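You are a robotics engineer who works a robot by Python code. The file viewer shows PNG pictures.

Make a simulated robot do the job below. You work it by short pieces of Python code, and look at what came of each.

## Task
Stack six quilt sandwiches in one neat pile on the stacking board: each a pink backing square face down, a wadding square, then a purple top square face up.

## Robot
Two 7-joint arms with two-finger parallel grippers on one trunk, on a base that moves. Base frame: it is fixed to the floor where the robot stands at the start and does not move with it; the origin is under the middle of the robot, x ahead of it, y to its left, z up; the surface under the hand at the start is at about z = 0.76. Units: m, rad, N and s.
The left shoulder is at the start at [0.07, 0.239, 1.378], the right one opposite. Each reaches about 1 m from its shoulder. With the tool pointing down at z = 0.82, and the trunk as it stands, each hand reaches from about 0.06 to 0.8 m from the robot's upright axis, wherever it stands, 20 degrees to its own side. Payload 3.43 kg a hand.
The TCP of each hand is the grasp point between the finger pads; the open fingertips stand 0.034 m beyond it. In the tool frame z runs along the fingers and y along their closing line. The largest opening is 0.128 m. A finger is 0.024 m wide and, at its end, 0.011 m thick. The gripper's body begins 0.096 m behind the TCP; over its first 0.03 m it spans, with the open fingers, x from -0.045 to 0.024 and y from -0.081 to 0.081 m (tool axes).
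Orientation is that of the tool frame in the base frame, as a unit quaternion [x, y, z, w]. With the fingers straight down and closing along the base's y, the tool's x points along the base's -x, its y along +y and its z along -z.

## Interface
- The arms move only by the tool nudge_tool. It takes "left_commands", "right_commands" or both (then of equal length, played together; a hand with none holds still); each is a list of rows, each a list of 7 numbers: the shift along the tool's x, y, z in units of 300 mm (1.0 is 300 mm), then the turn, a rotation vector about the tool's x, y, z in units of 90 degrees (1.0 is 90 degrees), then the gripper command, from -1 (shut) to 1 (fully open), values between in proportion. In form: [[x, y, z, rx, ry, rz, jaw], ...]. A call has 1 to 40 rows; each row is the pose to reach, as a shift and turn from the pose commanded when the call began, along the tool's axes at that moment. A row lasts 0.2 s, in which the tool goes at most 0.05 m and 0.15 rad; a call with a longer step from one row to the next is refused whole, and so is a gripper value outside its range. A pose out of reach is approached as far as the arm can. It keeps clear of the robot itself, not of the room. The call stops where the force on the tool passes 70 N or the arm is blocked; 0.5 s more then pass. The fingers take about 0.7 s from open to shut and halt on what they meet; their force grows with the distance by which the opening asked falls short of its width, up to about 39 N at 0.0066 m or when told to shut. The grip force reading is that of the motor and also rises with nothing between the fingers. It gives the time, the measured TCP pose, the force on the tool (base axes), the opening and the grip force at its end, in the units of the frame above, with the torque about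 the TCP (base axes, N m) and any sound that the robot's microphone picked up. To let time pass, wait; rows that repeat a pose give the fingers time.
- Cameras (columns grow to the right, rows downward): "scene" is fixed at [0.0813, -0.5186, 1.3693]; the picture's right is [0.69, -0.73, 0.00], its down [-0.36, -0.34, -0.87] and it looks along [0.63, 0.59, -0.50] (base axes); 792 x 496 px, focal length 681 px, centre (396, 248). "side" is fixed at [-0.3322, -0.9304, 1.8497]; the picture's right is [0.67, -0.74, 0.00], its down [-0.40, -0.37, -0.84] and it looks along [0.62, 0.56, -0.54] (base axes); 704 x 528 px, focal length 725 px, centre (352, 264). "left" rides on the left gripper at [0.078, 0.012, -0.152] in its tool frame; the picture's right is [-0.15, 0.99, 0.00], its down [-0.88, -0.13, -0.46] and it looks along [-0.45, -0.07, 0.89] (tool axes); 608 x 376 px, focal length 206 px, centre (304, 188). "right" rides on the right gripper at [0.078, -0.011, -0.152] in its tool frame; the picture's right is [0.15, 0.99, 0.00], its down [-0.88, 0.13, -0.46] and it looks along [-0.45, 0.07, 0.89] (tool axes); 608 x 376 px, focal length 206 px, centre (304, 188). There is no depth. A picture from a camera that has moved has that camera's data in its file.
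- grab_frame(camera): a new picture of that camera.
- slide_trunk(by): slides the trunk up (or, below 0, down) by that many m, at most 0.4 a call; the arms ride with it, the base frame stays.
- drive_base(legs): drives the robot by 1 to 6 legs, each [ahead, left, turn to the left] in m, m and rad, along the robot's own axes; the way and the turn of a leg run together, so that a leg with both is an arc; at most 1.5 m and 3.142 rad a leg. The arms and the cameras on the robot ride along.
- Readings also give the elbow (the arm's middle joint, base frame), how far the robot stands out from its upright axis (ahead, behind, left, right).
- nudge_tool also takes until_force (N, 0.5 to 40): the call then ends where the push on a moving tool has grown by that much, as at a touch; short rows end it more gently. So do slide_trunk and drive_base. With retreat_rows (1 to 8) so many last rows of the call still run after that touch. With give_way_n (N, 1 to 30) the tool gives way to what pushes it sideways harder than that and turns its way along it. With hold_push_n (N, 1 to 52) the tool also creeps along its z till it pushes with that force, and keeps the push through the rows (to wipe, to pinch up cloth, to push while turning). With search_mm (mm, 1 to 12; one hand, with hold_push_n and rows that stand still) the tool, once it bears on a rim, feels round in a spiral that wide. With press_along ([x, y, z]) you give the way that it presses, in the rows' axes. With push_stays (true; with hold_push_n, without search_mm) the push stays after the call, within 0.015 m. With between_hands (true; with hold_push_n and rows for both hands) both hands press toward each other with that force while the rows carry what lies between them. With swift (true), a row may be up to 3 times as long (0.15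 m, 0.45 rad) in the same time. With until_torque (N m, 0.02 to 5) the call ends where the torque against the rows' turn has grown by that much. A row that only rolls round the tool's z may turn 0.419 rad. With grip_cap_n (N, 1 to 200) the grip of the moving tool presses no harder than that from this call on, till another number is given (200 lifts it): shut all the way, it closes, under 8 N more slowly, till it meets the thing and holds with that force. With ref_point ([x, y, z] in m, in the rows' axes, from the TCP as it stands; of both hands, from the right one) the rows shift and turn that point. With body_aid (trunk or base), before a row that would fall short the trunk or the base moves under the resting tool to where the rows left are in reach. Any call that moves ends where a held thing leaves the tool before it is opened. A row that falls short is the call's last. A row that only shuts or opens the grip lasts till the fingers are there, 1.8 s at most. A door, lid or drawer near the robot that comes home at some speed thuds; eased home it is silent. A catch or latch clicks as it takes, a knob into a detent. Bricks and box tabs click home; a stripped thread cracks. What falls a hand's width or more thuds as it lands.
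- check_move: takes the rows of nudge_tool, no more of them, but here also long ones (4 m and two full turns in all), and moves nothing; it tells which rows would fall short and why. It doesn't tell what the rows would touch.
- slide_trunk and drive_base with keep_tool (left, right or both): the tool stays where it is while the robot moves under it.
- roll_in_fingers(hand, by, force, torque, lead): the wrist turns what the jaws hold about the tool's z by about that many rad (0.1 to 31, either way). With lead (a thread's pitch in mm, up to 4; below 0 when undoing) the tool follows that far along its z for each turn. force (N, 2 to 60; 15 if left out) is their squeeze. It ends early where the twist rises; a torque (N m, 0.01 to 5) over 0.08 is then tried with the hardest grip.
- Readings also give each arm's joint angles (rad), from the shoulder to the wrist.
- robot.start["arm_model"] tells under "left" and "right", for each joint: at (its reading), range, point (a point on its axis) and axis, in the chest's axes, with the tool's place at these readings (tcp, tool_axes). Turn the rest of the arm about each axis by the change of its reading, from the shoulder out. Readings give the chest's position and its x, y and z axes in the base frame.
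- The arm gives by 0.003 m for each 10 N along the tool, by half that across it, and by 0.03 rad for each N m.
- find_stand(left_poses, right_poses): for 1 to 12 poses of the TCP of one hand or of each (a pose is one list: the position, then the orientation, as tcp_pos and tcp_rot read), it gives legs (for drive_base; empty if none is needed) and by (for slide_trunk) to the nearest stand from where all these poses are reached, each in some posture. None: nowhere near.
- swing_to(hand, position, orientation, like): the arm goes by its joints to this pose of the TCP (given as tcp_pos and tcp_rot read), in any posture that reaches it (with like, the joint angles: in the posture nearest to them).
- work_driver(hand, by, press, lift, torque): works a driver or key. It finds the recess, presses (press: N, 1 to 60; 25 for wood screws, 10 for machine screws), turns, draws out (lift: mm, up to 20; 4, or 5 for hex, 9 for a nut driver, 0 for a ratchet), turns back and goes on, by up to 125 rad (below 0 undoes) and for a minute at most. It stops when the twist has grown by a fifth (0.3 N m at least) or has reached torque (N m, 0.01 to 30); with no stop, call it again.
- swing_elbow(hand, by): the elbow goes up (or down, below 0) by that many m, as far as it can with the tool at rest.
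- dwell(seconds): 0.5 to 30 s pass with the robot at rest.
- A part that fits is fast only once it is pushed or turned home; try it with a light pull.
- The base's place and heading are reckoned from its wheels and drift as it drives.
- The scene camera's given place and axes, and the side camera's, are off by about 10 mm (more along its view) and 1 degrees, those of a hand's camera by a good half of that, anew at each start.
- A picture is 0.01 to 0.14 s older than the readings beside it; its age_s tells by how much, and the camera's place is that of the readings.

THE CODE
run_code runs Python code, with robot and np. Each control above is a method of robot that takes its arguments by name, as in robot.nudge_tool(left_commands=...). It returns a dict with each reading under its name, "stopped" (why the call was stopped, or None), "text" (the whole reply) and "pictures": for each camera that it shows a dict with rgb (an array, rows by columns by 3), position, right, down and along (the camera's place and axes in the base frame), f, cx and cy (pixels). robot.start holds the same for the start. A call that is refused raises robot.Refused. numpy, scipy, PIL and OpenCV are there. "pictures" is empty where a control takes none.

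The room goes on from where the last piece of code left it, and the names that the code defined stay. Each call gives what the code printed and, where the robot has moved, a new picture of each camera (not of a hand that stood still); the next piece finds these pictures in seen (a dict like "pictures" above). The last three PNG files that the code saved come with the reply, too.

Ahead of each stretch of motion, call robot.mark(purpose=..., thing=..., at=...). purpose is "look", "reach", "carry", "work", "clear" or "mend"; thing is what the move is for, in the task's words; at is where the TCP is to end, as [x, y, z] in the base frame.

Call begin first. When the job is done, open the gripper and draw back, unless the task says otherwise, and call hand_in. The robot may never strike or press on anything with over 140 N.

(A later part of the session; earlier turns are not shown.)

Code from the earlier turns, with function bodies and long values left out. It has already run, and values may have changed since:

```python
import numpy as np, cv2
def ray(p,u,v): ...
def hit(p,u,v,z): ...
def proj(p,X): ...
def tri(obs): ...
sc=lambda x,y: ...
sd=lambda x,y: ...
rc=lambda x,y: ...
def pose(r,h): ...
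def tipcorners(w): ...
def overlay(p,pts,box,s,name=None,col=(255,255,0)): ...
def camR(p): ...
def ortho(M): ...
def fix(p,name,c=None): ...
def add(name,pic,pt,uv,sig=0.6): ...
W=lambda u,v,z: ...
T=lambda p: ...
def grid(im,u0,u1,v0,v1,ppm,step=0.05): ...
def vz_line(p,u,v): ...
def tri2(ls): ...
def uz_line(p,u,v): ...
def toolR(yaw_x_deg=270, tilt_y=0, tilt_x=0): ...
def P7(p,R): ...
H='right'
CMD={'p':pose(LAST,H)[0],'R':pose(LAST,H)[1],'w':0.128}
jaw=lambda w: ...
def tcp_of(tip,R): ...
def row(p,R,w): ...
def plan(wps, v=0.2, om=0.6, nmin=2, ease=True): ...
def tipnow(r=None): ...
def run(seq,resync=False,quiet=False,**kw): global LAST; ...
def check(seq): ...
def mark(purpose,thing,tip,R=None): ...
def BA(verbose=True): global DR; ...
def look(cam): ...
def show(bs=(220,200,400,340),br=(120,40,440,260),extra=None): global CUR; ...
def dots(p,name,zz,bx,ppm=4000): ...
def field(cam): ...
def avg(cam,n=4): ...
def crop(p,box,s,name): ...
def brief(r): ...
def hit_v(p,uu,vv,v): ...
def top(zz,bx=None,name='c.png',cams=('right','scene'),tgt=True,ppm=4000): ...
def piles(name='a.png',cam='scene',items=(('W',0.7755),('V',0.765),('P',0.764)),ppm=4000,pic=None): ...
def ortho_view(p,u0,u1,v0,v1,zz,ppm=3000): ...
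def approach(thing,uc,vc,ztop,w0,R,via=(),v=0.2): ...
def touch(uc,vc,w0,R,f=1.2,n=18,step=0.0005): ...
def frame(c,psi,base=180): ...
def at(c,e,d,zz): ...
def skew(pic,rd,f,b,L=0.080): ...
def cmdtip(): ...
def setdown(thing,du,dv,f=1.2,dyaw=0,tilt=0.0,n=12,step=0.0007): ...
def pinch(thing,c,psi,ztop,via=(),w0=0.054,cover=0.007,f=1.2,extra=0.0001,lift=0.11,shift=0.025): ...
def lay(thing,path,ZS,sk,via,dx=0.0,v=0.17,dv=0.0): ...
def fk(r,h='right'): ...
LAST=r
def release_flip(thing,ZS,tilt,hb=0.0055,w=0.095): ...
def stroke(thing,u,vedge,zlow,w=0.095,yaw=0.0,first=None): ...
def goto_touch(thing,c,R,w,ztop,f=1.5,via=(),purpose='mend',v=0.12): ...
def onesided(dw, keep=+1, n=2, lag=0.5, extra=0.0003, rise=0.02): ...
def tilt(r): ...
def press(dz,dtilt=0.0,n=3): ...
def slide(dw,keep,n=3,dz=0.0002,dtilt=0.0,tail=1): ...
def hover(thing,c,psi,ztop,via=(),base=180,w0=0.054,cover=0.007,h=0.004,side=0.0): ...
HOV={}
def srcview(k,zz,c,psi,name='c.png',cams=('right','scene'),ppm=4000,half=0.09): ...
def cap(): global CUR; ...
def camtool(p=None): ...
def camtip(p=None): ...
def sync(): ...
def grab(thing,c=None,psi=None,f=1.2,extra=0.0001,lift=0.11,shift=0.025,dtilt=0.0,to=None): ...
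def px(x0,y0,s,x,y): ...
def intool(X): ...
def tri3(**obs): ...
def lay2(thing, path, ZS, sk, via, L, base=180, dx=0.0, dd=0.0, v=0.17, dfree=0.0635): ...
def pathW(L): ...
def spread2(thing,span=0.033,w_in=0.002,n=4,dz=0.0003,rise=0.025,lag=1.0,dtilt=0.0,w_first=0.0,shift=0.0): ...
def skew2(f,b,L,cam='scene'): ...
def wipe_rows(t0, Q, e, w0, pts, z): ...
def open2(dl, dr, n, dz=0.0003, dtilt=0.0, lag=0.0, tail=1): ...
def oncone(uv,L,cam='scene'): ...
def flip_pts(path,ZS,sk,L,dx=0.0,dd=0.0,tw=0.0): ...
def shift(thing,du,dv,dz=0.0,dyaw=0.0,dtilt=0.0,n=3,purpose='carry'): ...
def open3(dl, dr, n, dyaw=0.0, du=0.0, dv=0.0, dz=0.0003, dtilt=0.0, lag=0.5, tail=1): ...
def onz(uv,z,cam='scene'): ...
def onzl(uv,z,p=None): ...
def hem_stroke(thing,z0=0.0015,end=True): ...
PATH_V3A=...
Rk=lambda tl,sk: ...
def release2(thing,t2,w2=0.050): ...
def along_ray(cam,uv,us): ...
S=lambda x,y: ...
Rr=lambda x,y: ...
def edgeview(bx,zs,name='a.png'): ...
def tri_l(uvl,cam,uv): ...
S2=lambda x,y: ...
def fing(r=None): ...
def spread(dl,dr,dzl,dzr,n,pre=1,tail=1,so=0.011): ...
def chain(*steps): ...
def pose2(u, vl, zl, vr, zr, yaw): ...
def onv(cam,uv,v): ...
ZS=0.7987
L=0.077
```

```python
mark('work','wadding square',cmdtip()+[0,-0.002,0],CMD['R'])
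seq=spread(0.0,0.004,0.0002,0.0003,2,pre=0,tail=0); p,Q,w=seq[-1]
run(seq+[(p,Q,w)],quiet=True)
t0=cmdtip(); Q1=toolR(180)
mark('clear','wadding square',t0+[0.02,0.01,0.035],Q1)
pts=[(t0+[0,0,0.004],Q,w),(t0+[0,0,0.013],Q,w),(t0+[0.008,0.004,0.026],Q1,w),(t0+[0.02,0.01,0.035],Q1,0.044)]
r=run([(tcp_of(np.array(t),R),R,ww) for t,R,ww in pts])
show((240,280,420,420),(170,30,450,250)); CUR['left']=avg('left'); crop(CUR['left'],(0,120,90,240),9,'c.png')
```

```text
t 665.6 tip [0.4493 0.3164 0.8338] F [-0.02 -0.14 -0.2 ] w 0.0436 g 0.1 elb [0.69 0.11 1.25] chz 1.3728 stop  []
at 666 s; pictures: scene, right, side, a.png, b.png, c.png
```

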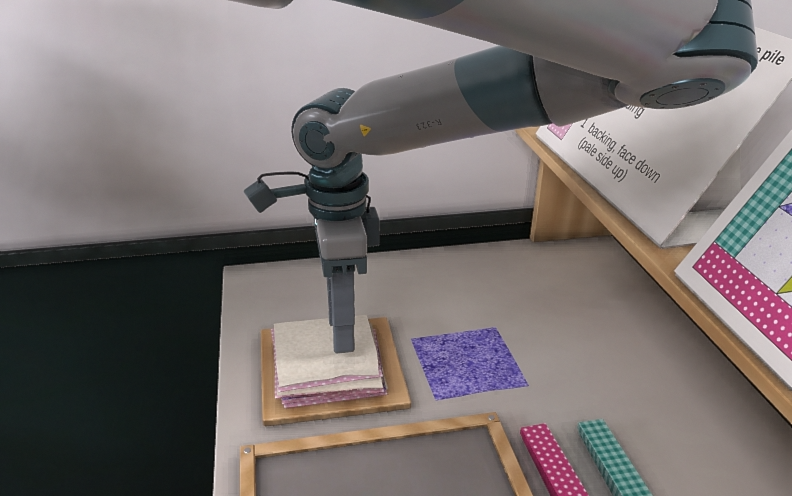

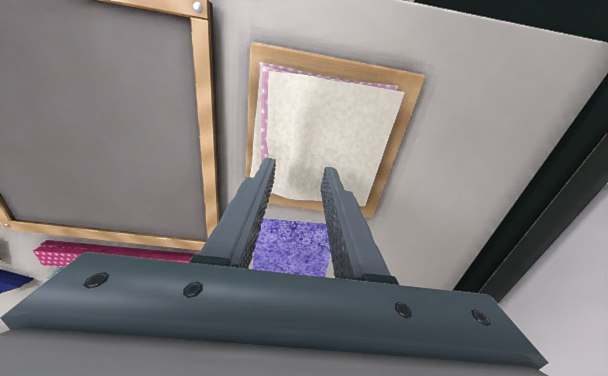

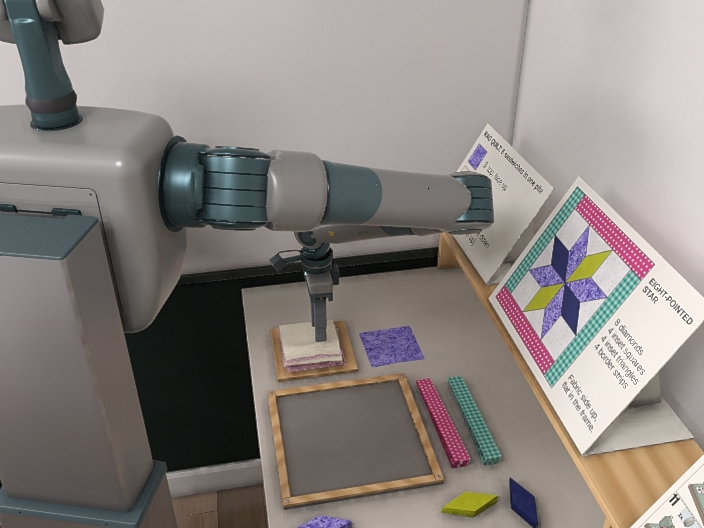

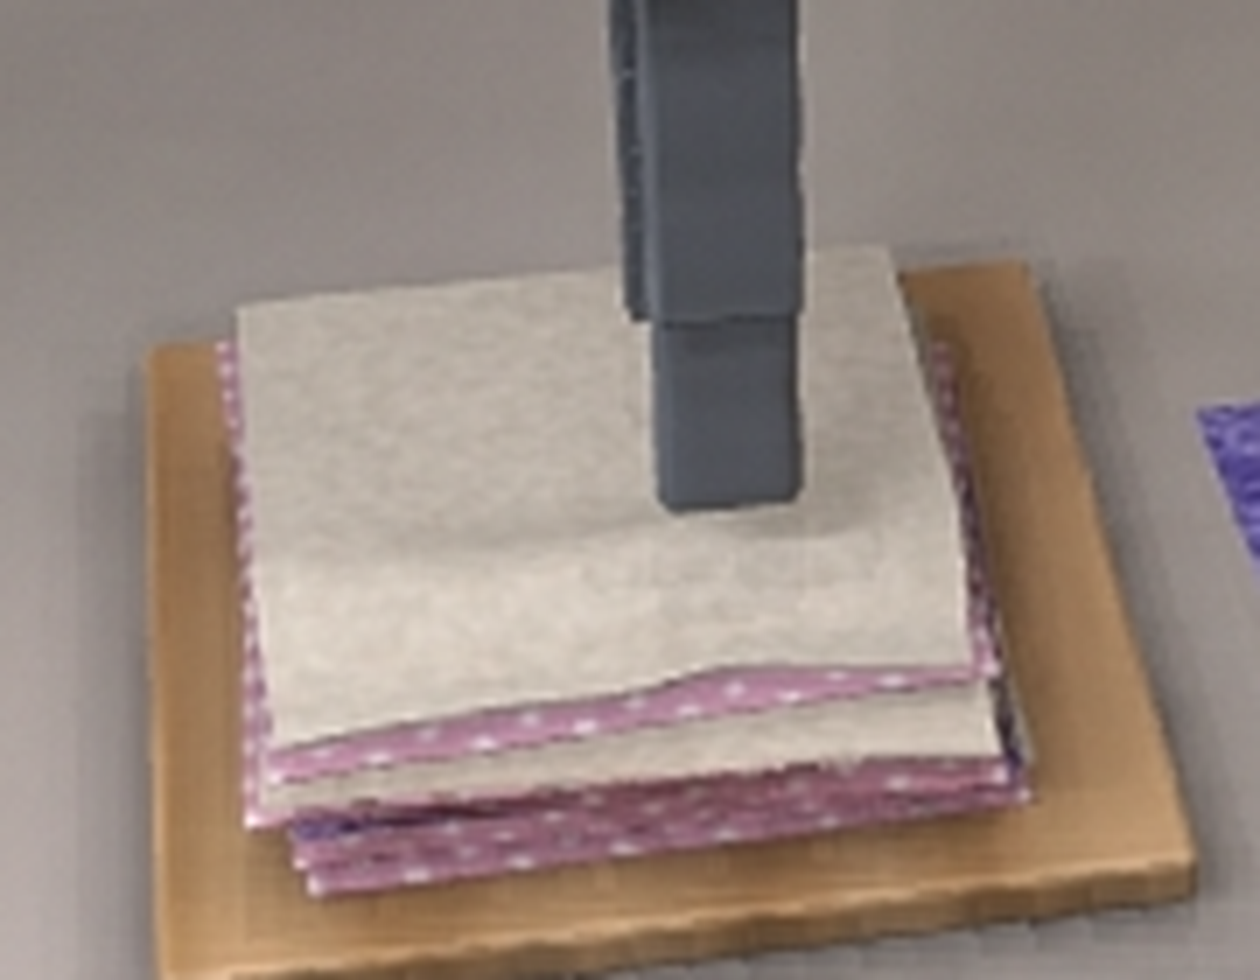

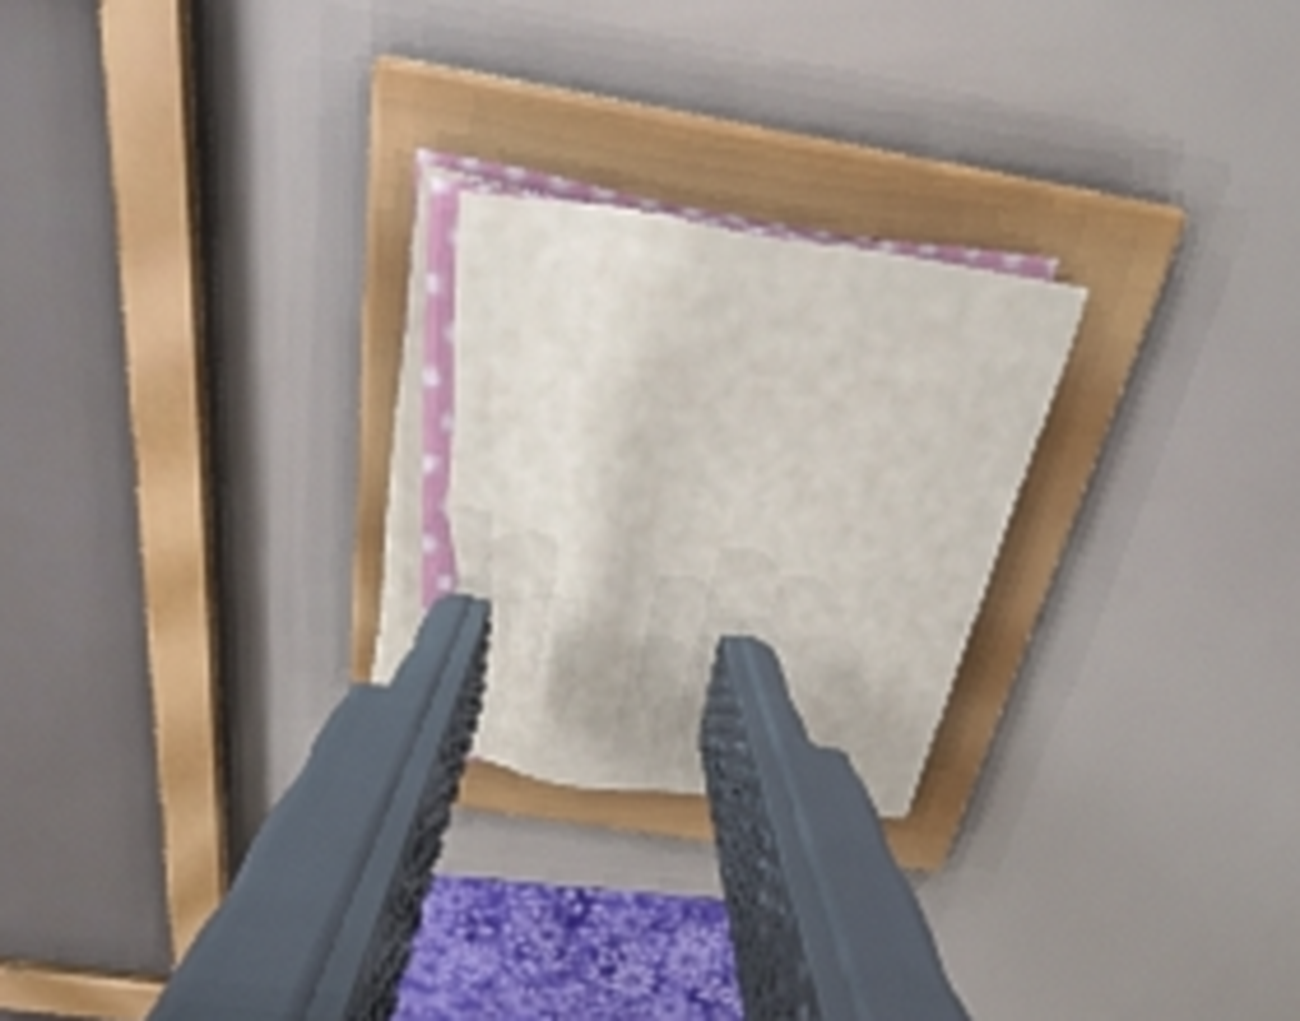

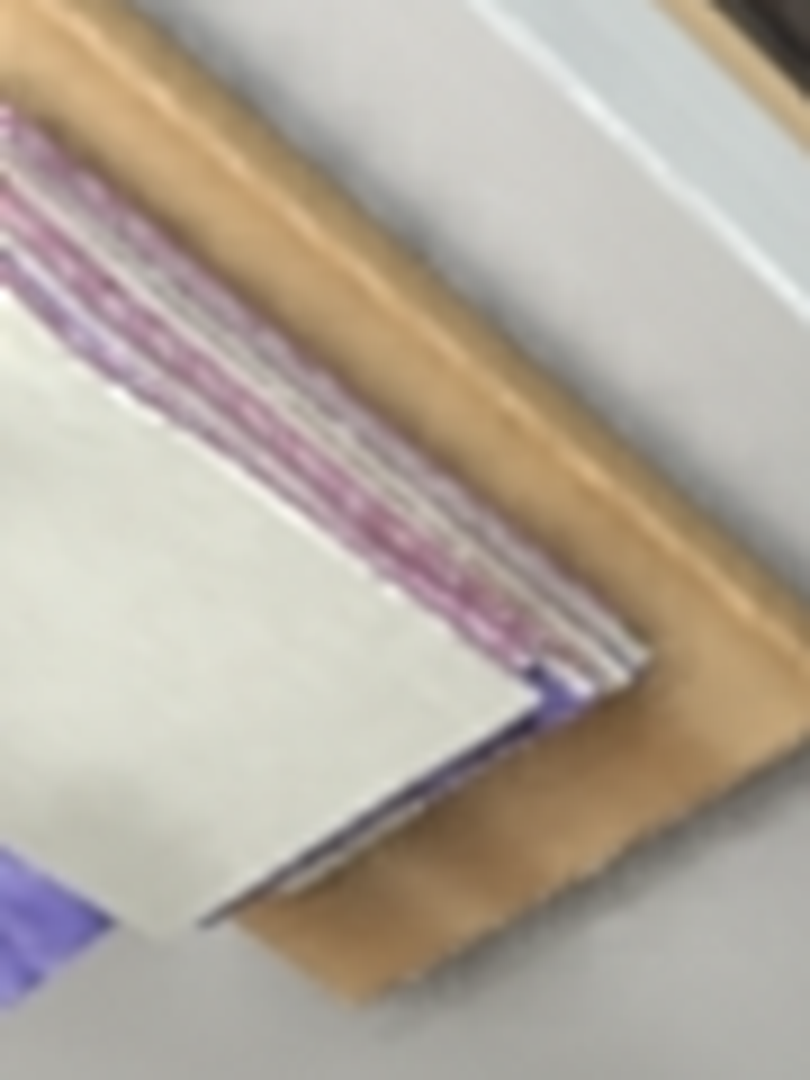

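```python
CUR['right']=avg('right'); CUR['scene']=avg('scene'); top(0.801,bx=(0.34,0.52,0.25,0.43),cams=('right','scene'),name='a.png',ppm=5000,tgt=True)
CUR['side']=avg('side'); crop(CUR['side'],(270,310,360,385),12,'b.png')
tri3(scene=px(240,280,7,958,520),right=px(170,30,4.643,590,785))
```

```text
table [0.4951 0.3185 0.797 ] tool [-0.0462  0.0038  0.038 ] [array([ 1.1, -0.9]), array([-0.2, -1.6])]
at 666 s; pictures: a.png, b.png
```

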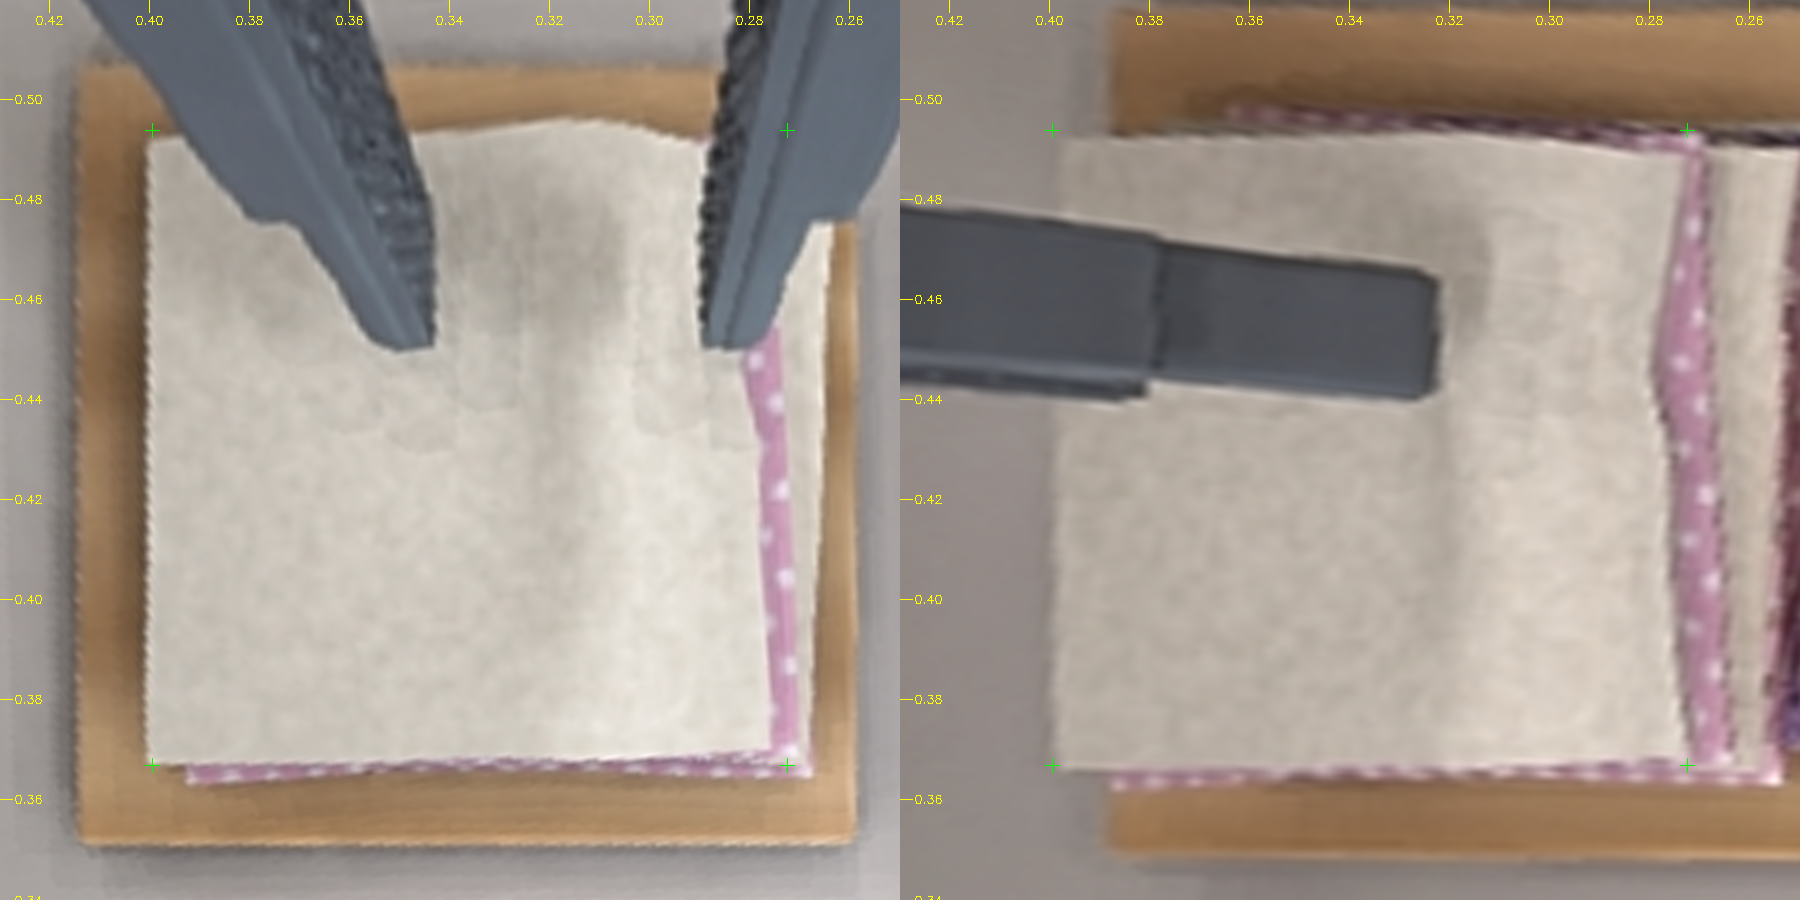

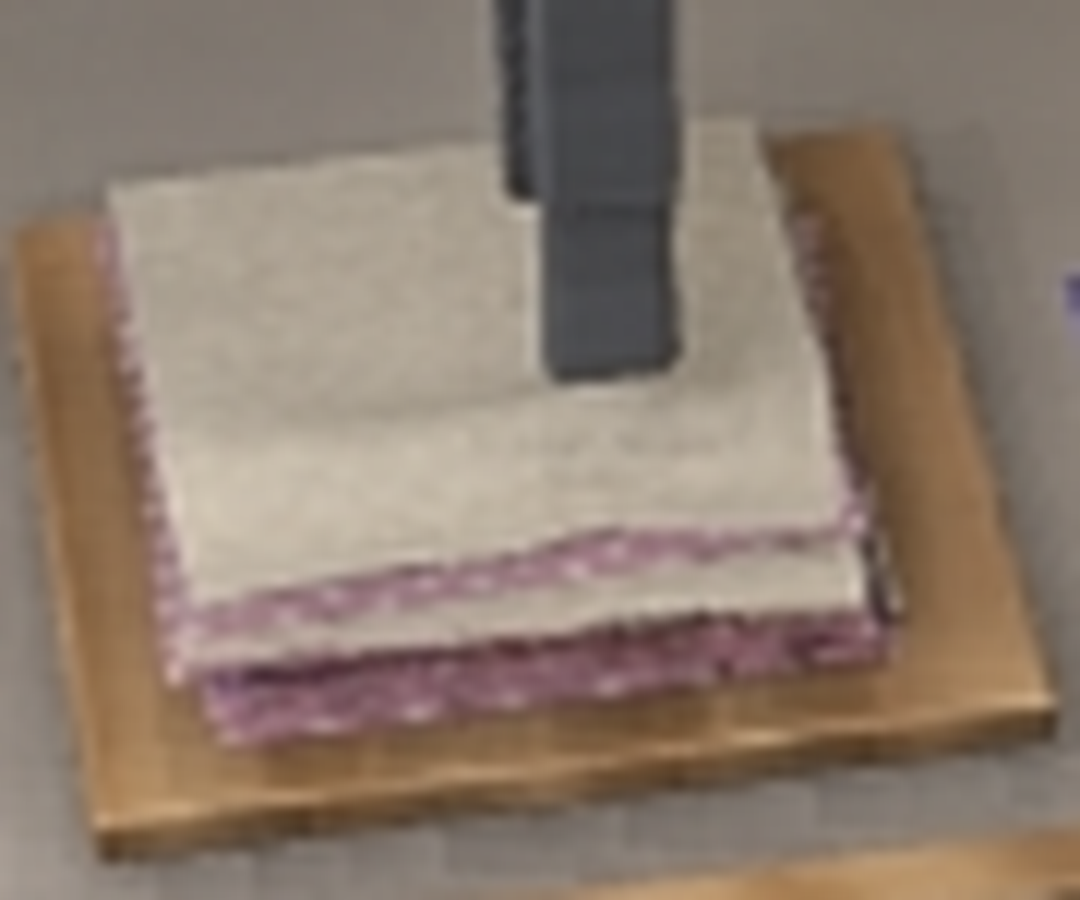

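```python
sync(); Y=180.0; U=0.462
mark('mend','wadding square',(U,0.316,0.799),toolR(Y))
seq=[pose2(0.456,0.340,0.822,0.298,0.822,Y),pose2(U,0.340,0.811,0.299,0.8113,Y),pose2(U,0.340,0.805,0.299,0.8055,Y),pose2(U,0.340,0.8015,0.299,0.802,Y),pose2(U,0.340,0.7992,0.299,0.8000,Y),pose2(U,0.340,0.7986,0.299,0.7995,Y)]
seq+=[pose2(U,0.340+0.0002*k,0.7986,0.299-0.002*k,0.7995-0.0001*k,Y) for k in (1,2,3,4,4)]
r=run(seq); fing()
show((240,280,420,420),(170,30,450,250)); top(0.801,name='c.png')
```

```text
t 667.9 tip [0.4621 0.3169 0.7991] F [0.22 1.04 1.4 ] w 0.0494 g 0.0 elb [0.68 0.11 1.23] chz 1.3728 stop  []
+y [0.4641 0.3473 0.7973] -y [0.4642 0.2869 0.7976] tilt (np.float64(0.33), np.float64(0.11)) F [-0.23  1.03 -1.41] M [-0.036  0.002  0.   ]
at 668 s; pictures: scene, right, side, a.png, b.png, c.png
```

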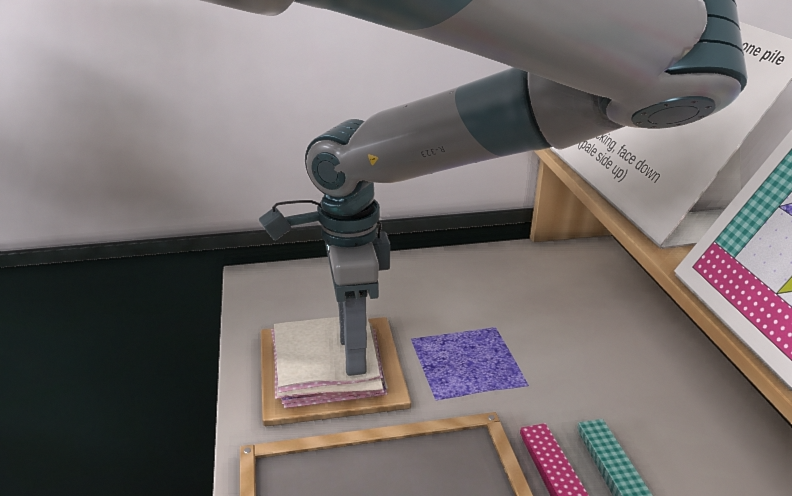

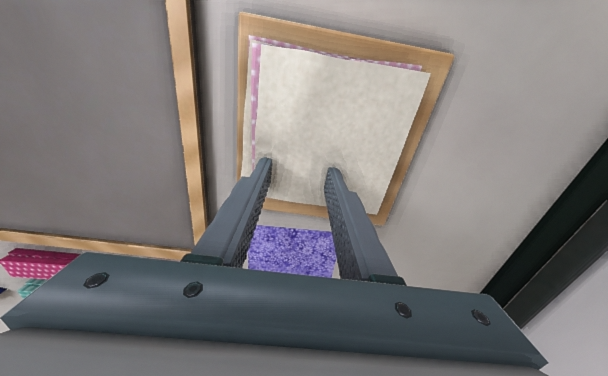

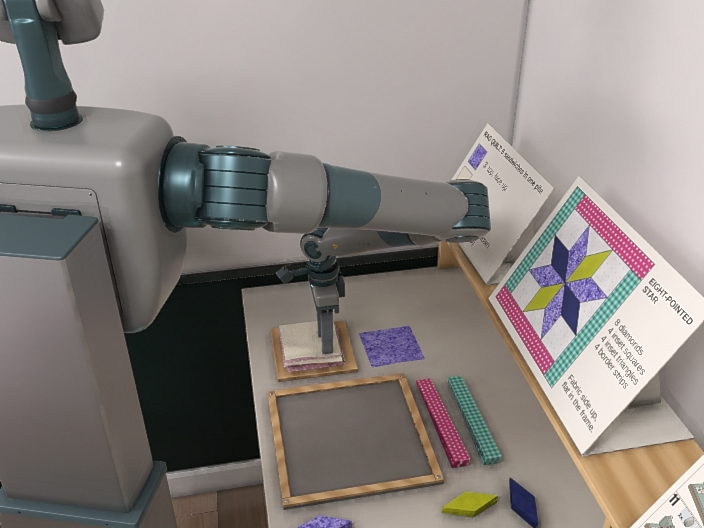

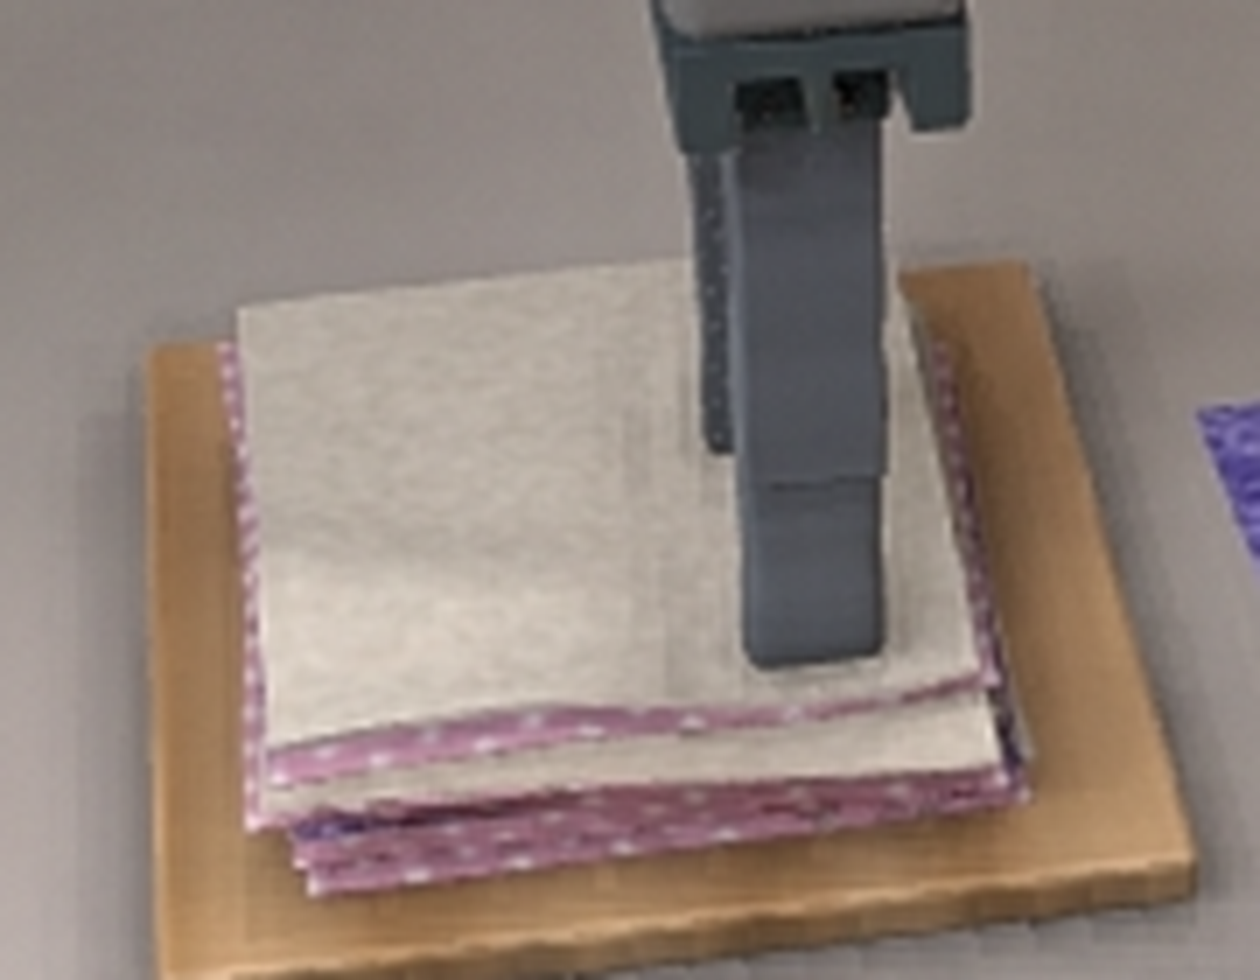

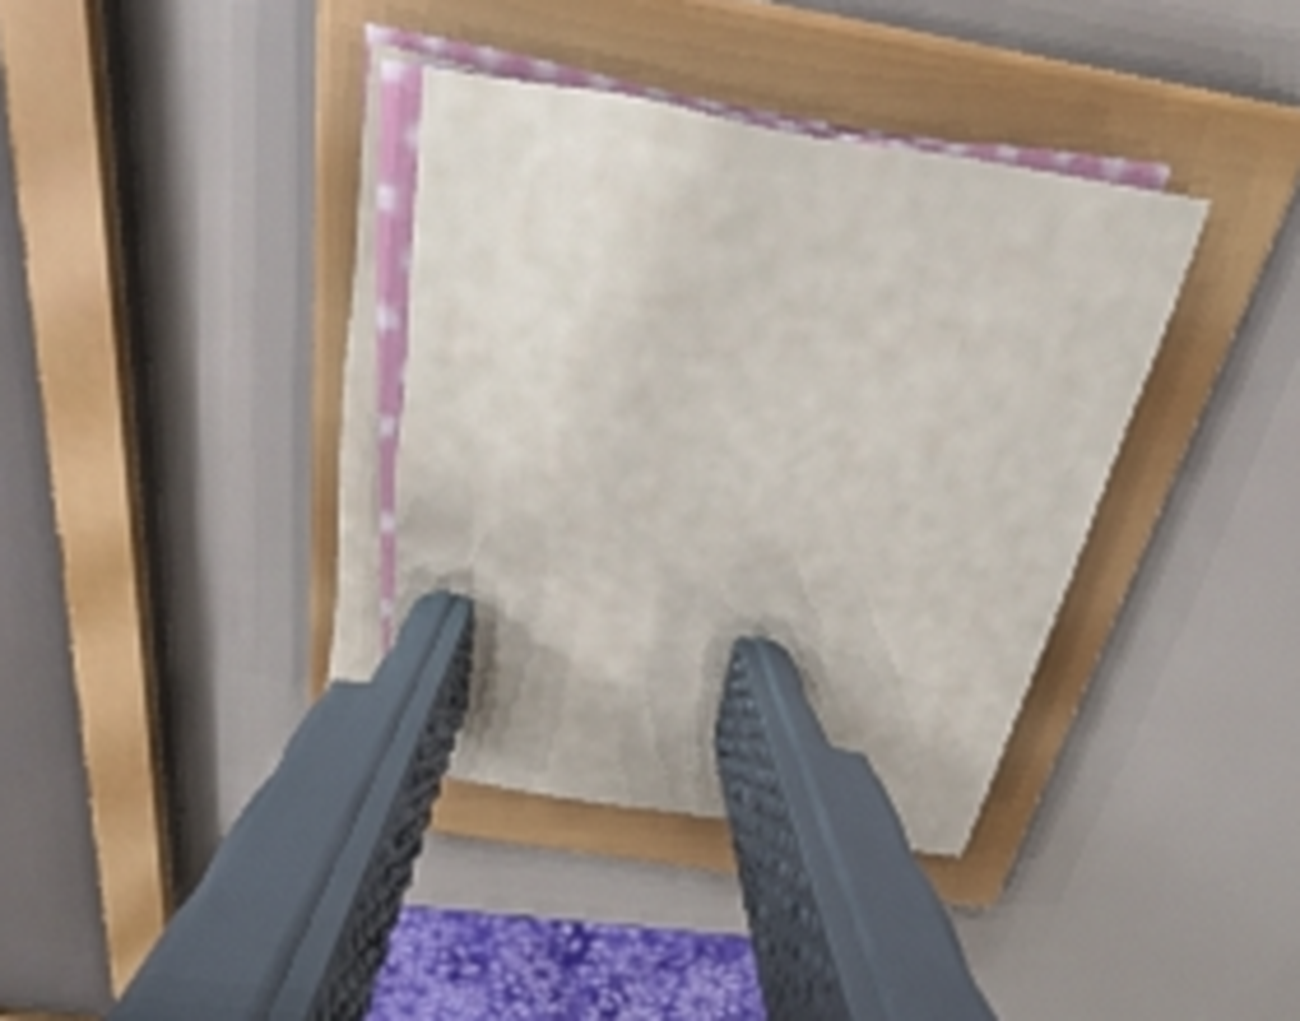

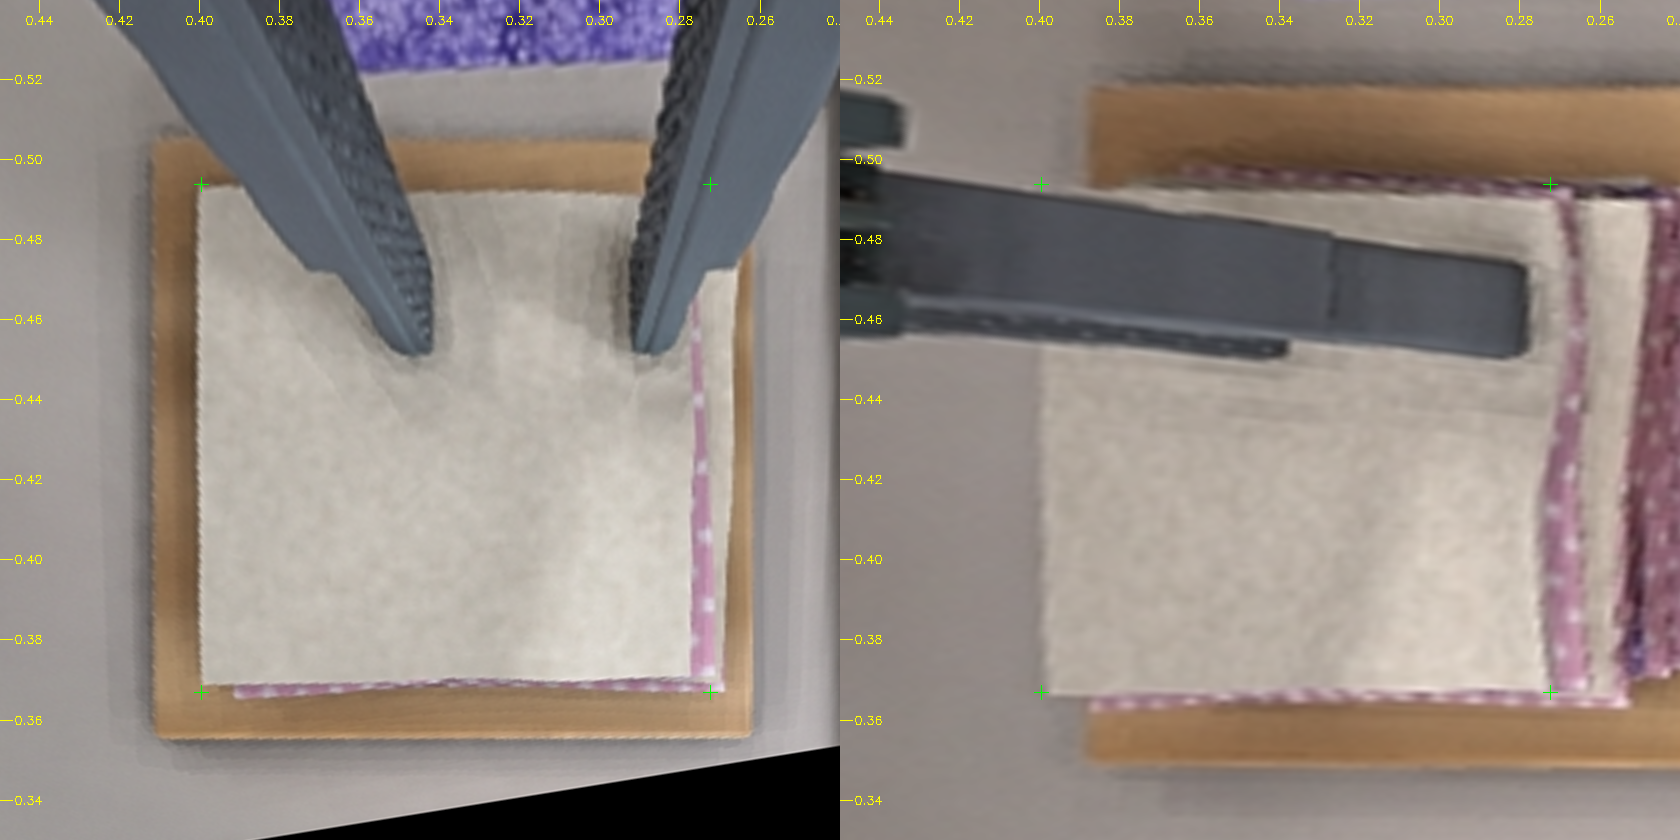

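```python
print(PATH_V3A)
show((220,200,480,420),(120,40,490,300))
```

```text
[(0.068, 0.1, 0), (0.062, 0.078, 0), (0.048, 0.062, 3), (0.028, 0.047, 9), (0.009, 0.034, 16), (-0.005, 0.025, 22), (-0.011, 0.021, 25)]
at 668 s; pictures: a.png, b.png
```

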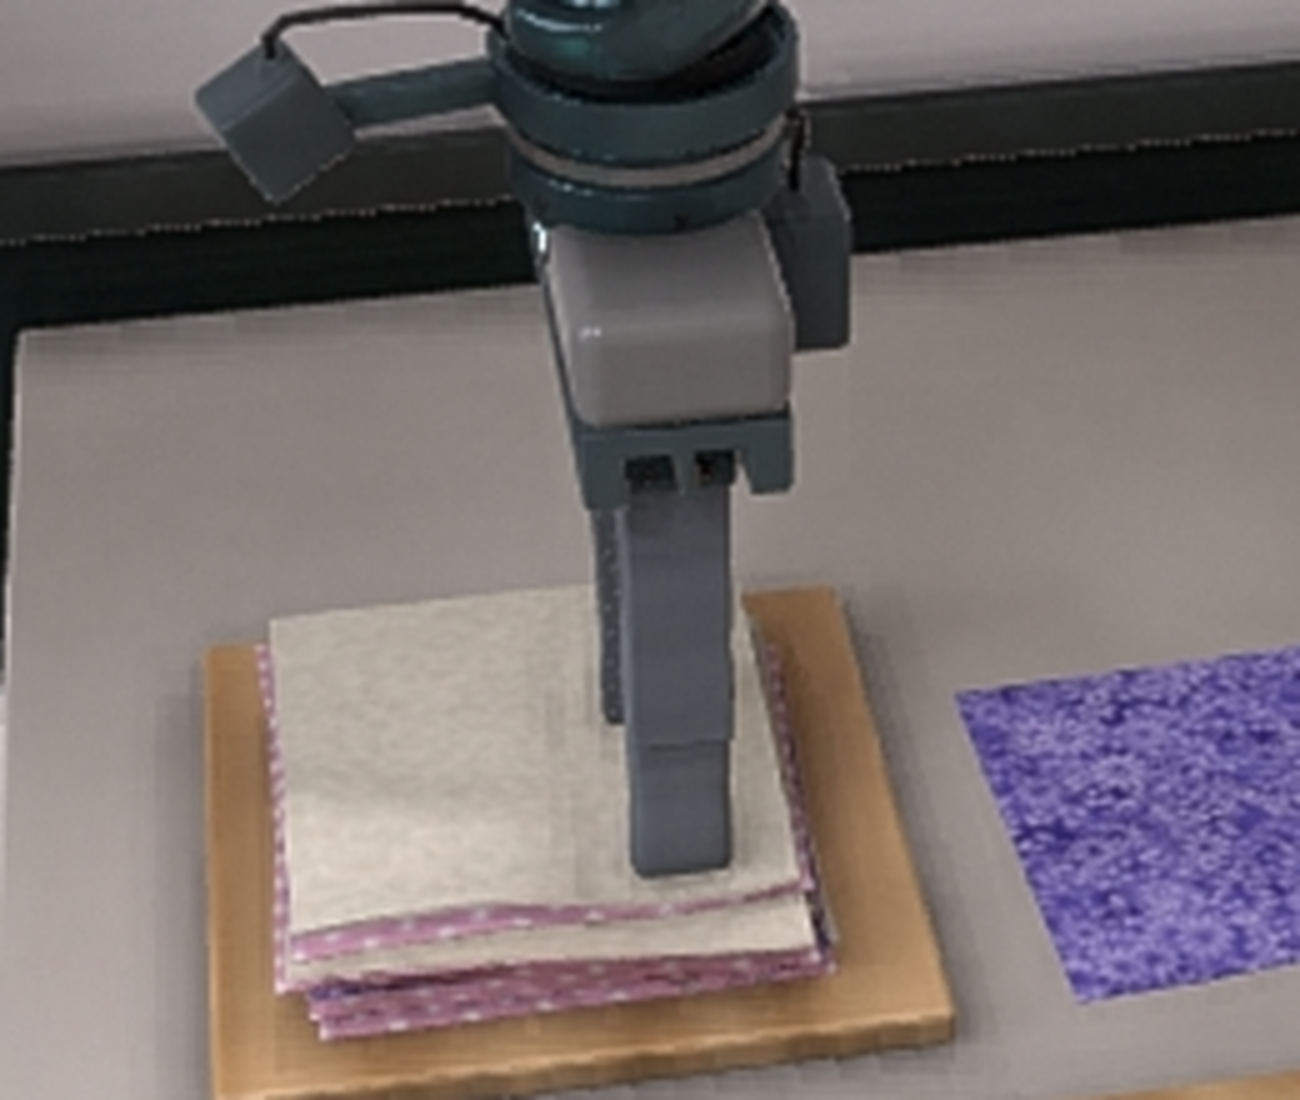

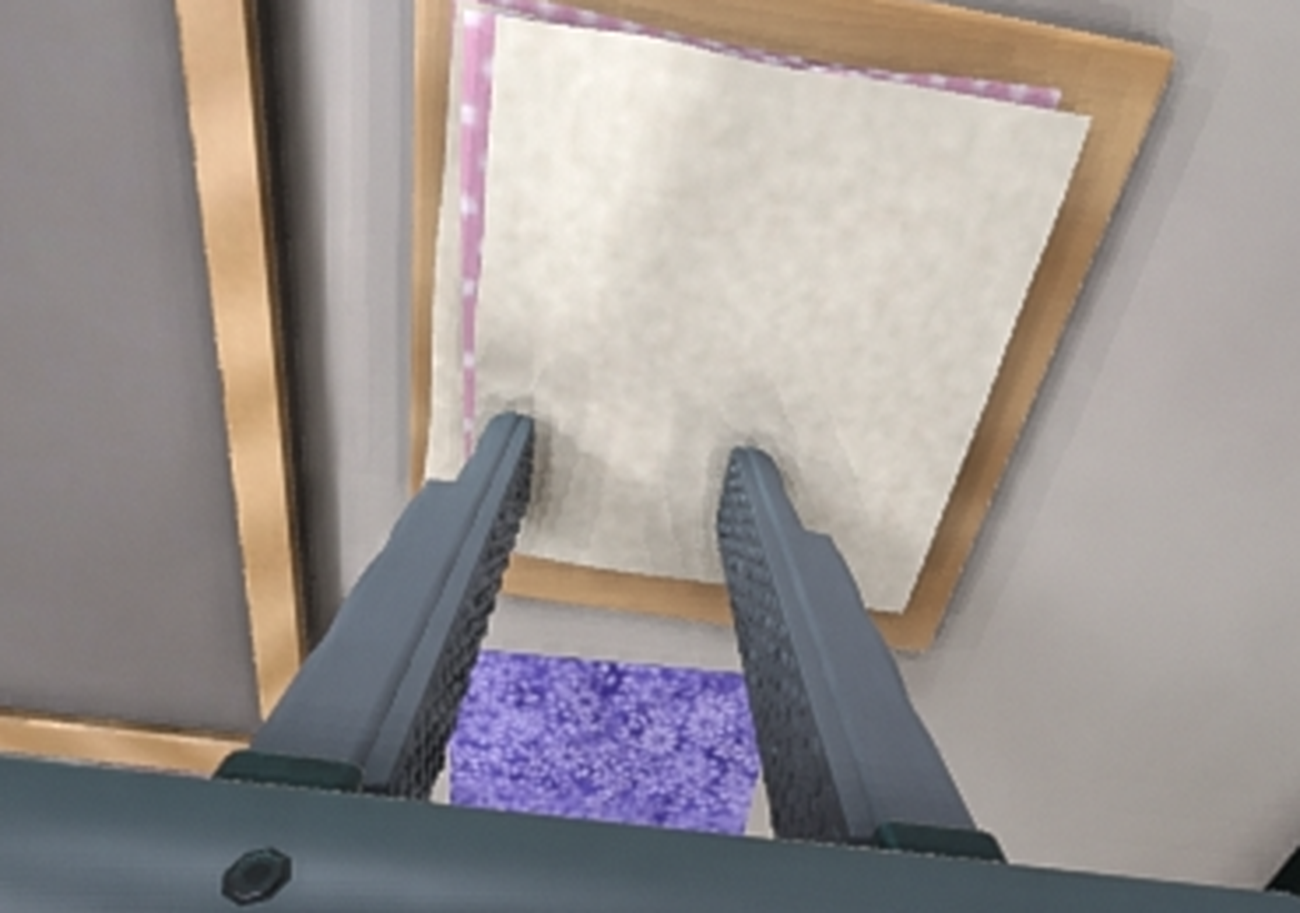

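```python
CMD['p'],CMD['R']=pose(LAST,H)
c6=(0.618,0.326); psi6=2.3
R,e,ex=frame(c6,psi6,180); w0=0.044; cover=0.010
t=at(np.array(c6),e,-0.0635+cover+w0/2,0.7612)
t0=cmdtip(); Q0=CMD['R']; wn=CMD['w']
seq=[(tcp_of(t0+[0,0,0.004],Q0),Q0,wn),(tcp_of(t0+[0,0,0.014],Q0),Q0,wn)]
sv=dict(CMD); CMD['p'],CMD['R'],CMD['w']=seq[-1]
seq+=plan([((0.49,0.314,0.828),Q0,wn),((0.57,0.30,0.815),R,w0),((t[0],t[1],0.7612+0.014),R,w0),((t[0],t[1],0.7612+0.004),R,w0)],v=0.2)
CMD.update(sv)
print(len(seq),check(seq))
mark('reach','purple top square',t,R)
run(seq); HOV.update(t=np.array(t),R=R,e=e,ex=ex,w0=w0,c=c6,psi=psi6,base=180,ztop=0.7612,cover=cover,side=0)
print('aim',np.round(t,4)); fing()
show((220,200,520,420),(120,40,490,300)); srcview(0,0.7605,c6,psi6,'c.png')
```

```text
7 every row is in reach
t 670.6 tip [0.6207 0.2941 0.7623] F [ 0.6  0.7 -1.1] w 0.0443 g 0.0 elb [0.71 0.05 1.26] chz 1.3737 stop  []
aim [0.6193 0.2945 0.7612]
+y [0.6202 0.3211 0.7637] -y [0.6224 0.2659 0.7639] tilt (np.float64(0.11), np.float64(0.03)) F [-0.63  0.68  1.1 ] M [-0.017 -0.025 -0.01 ]
at 671 s; pictures: scene, right, side, a.png, b.png, c.png
```

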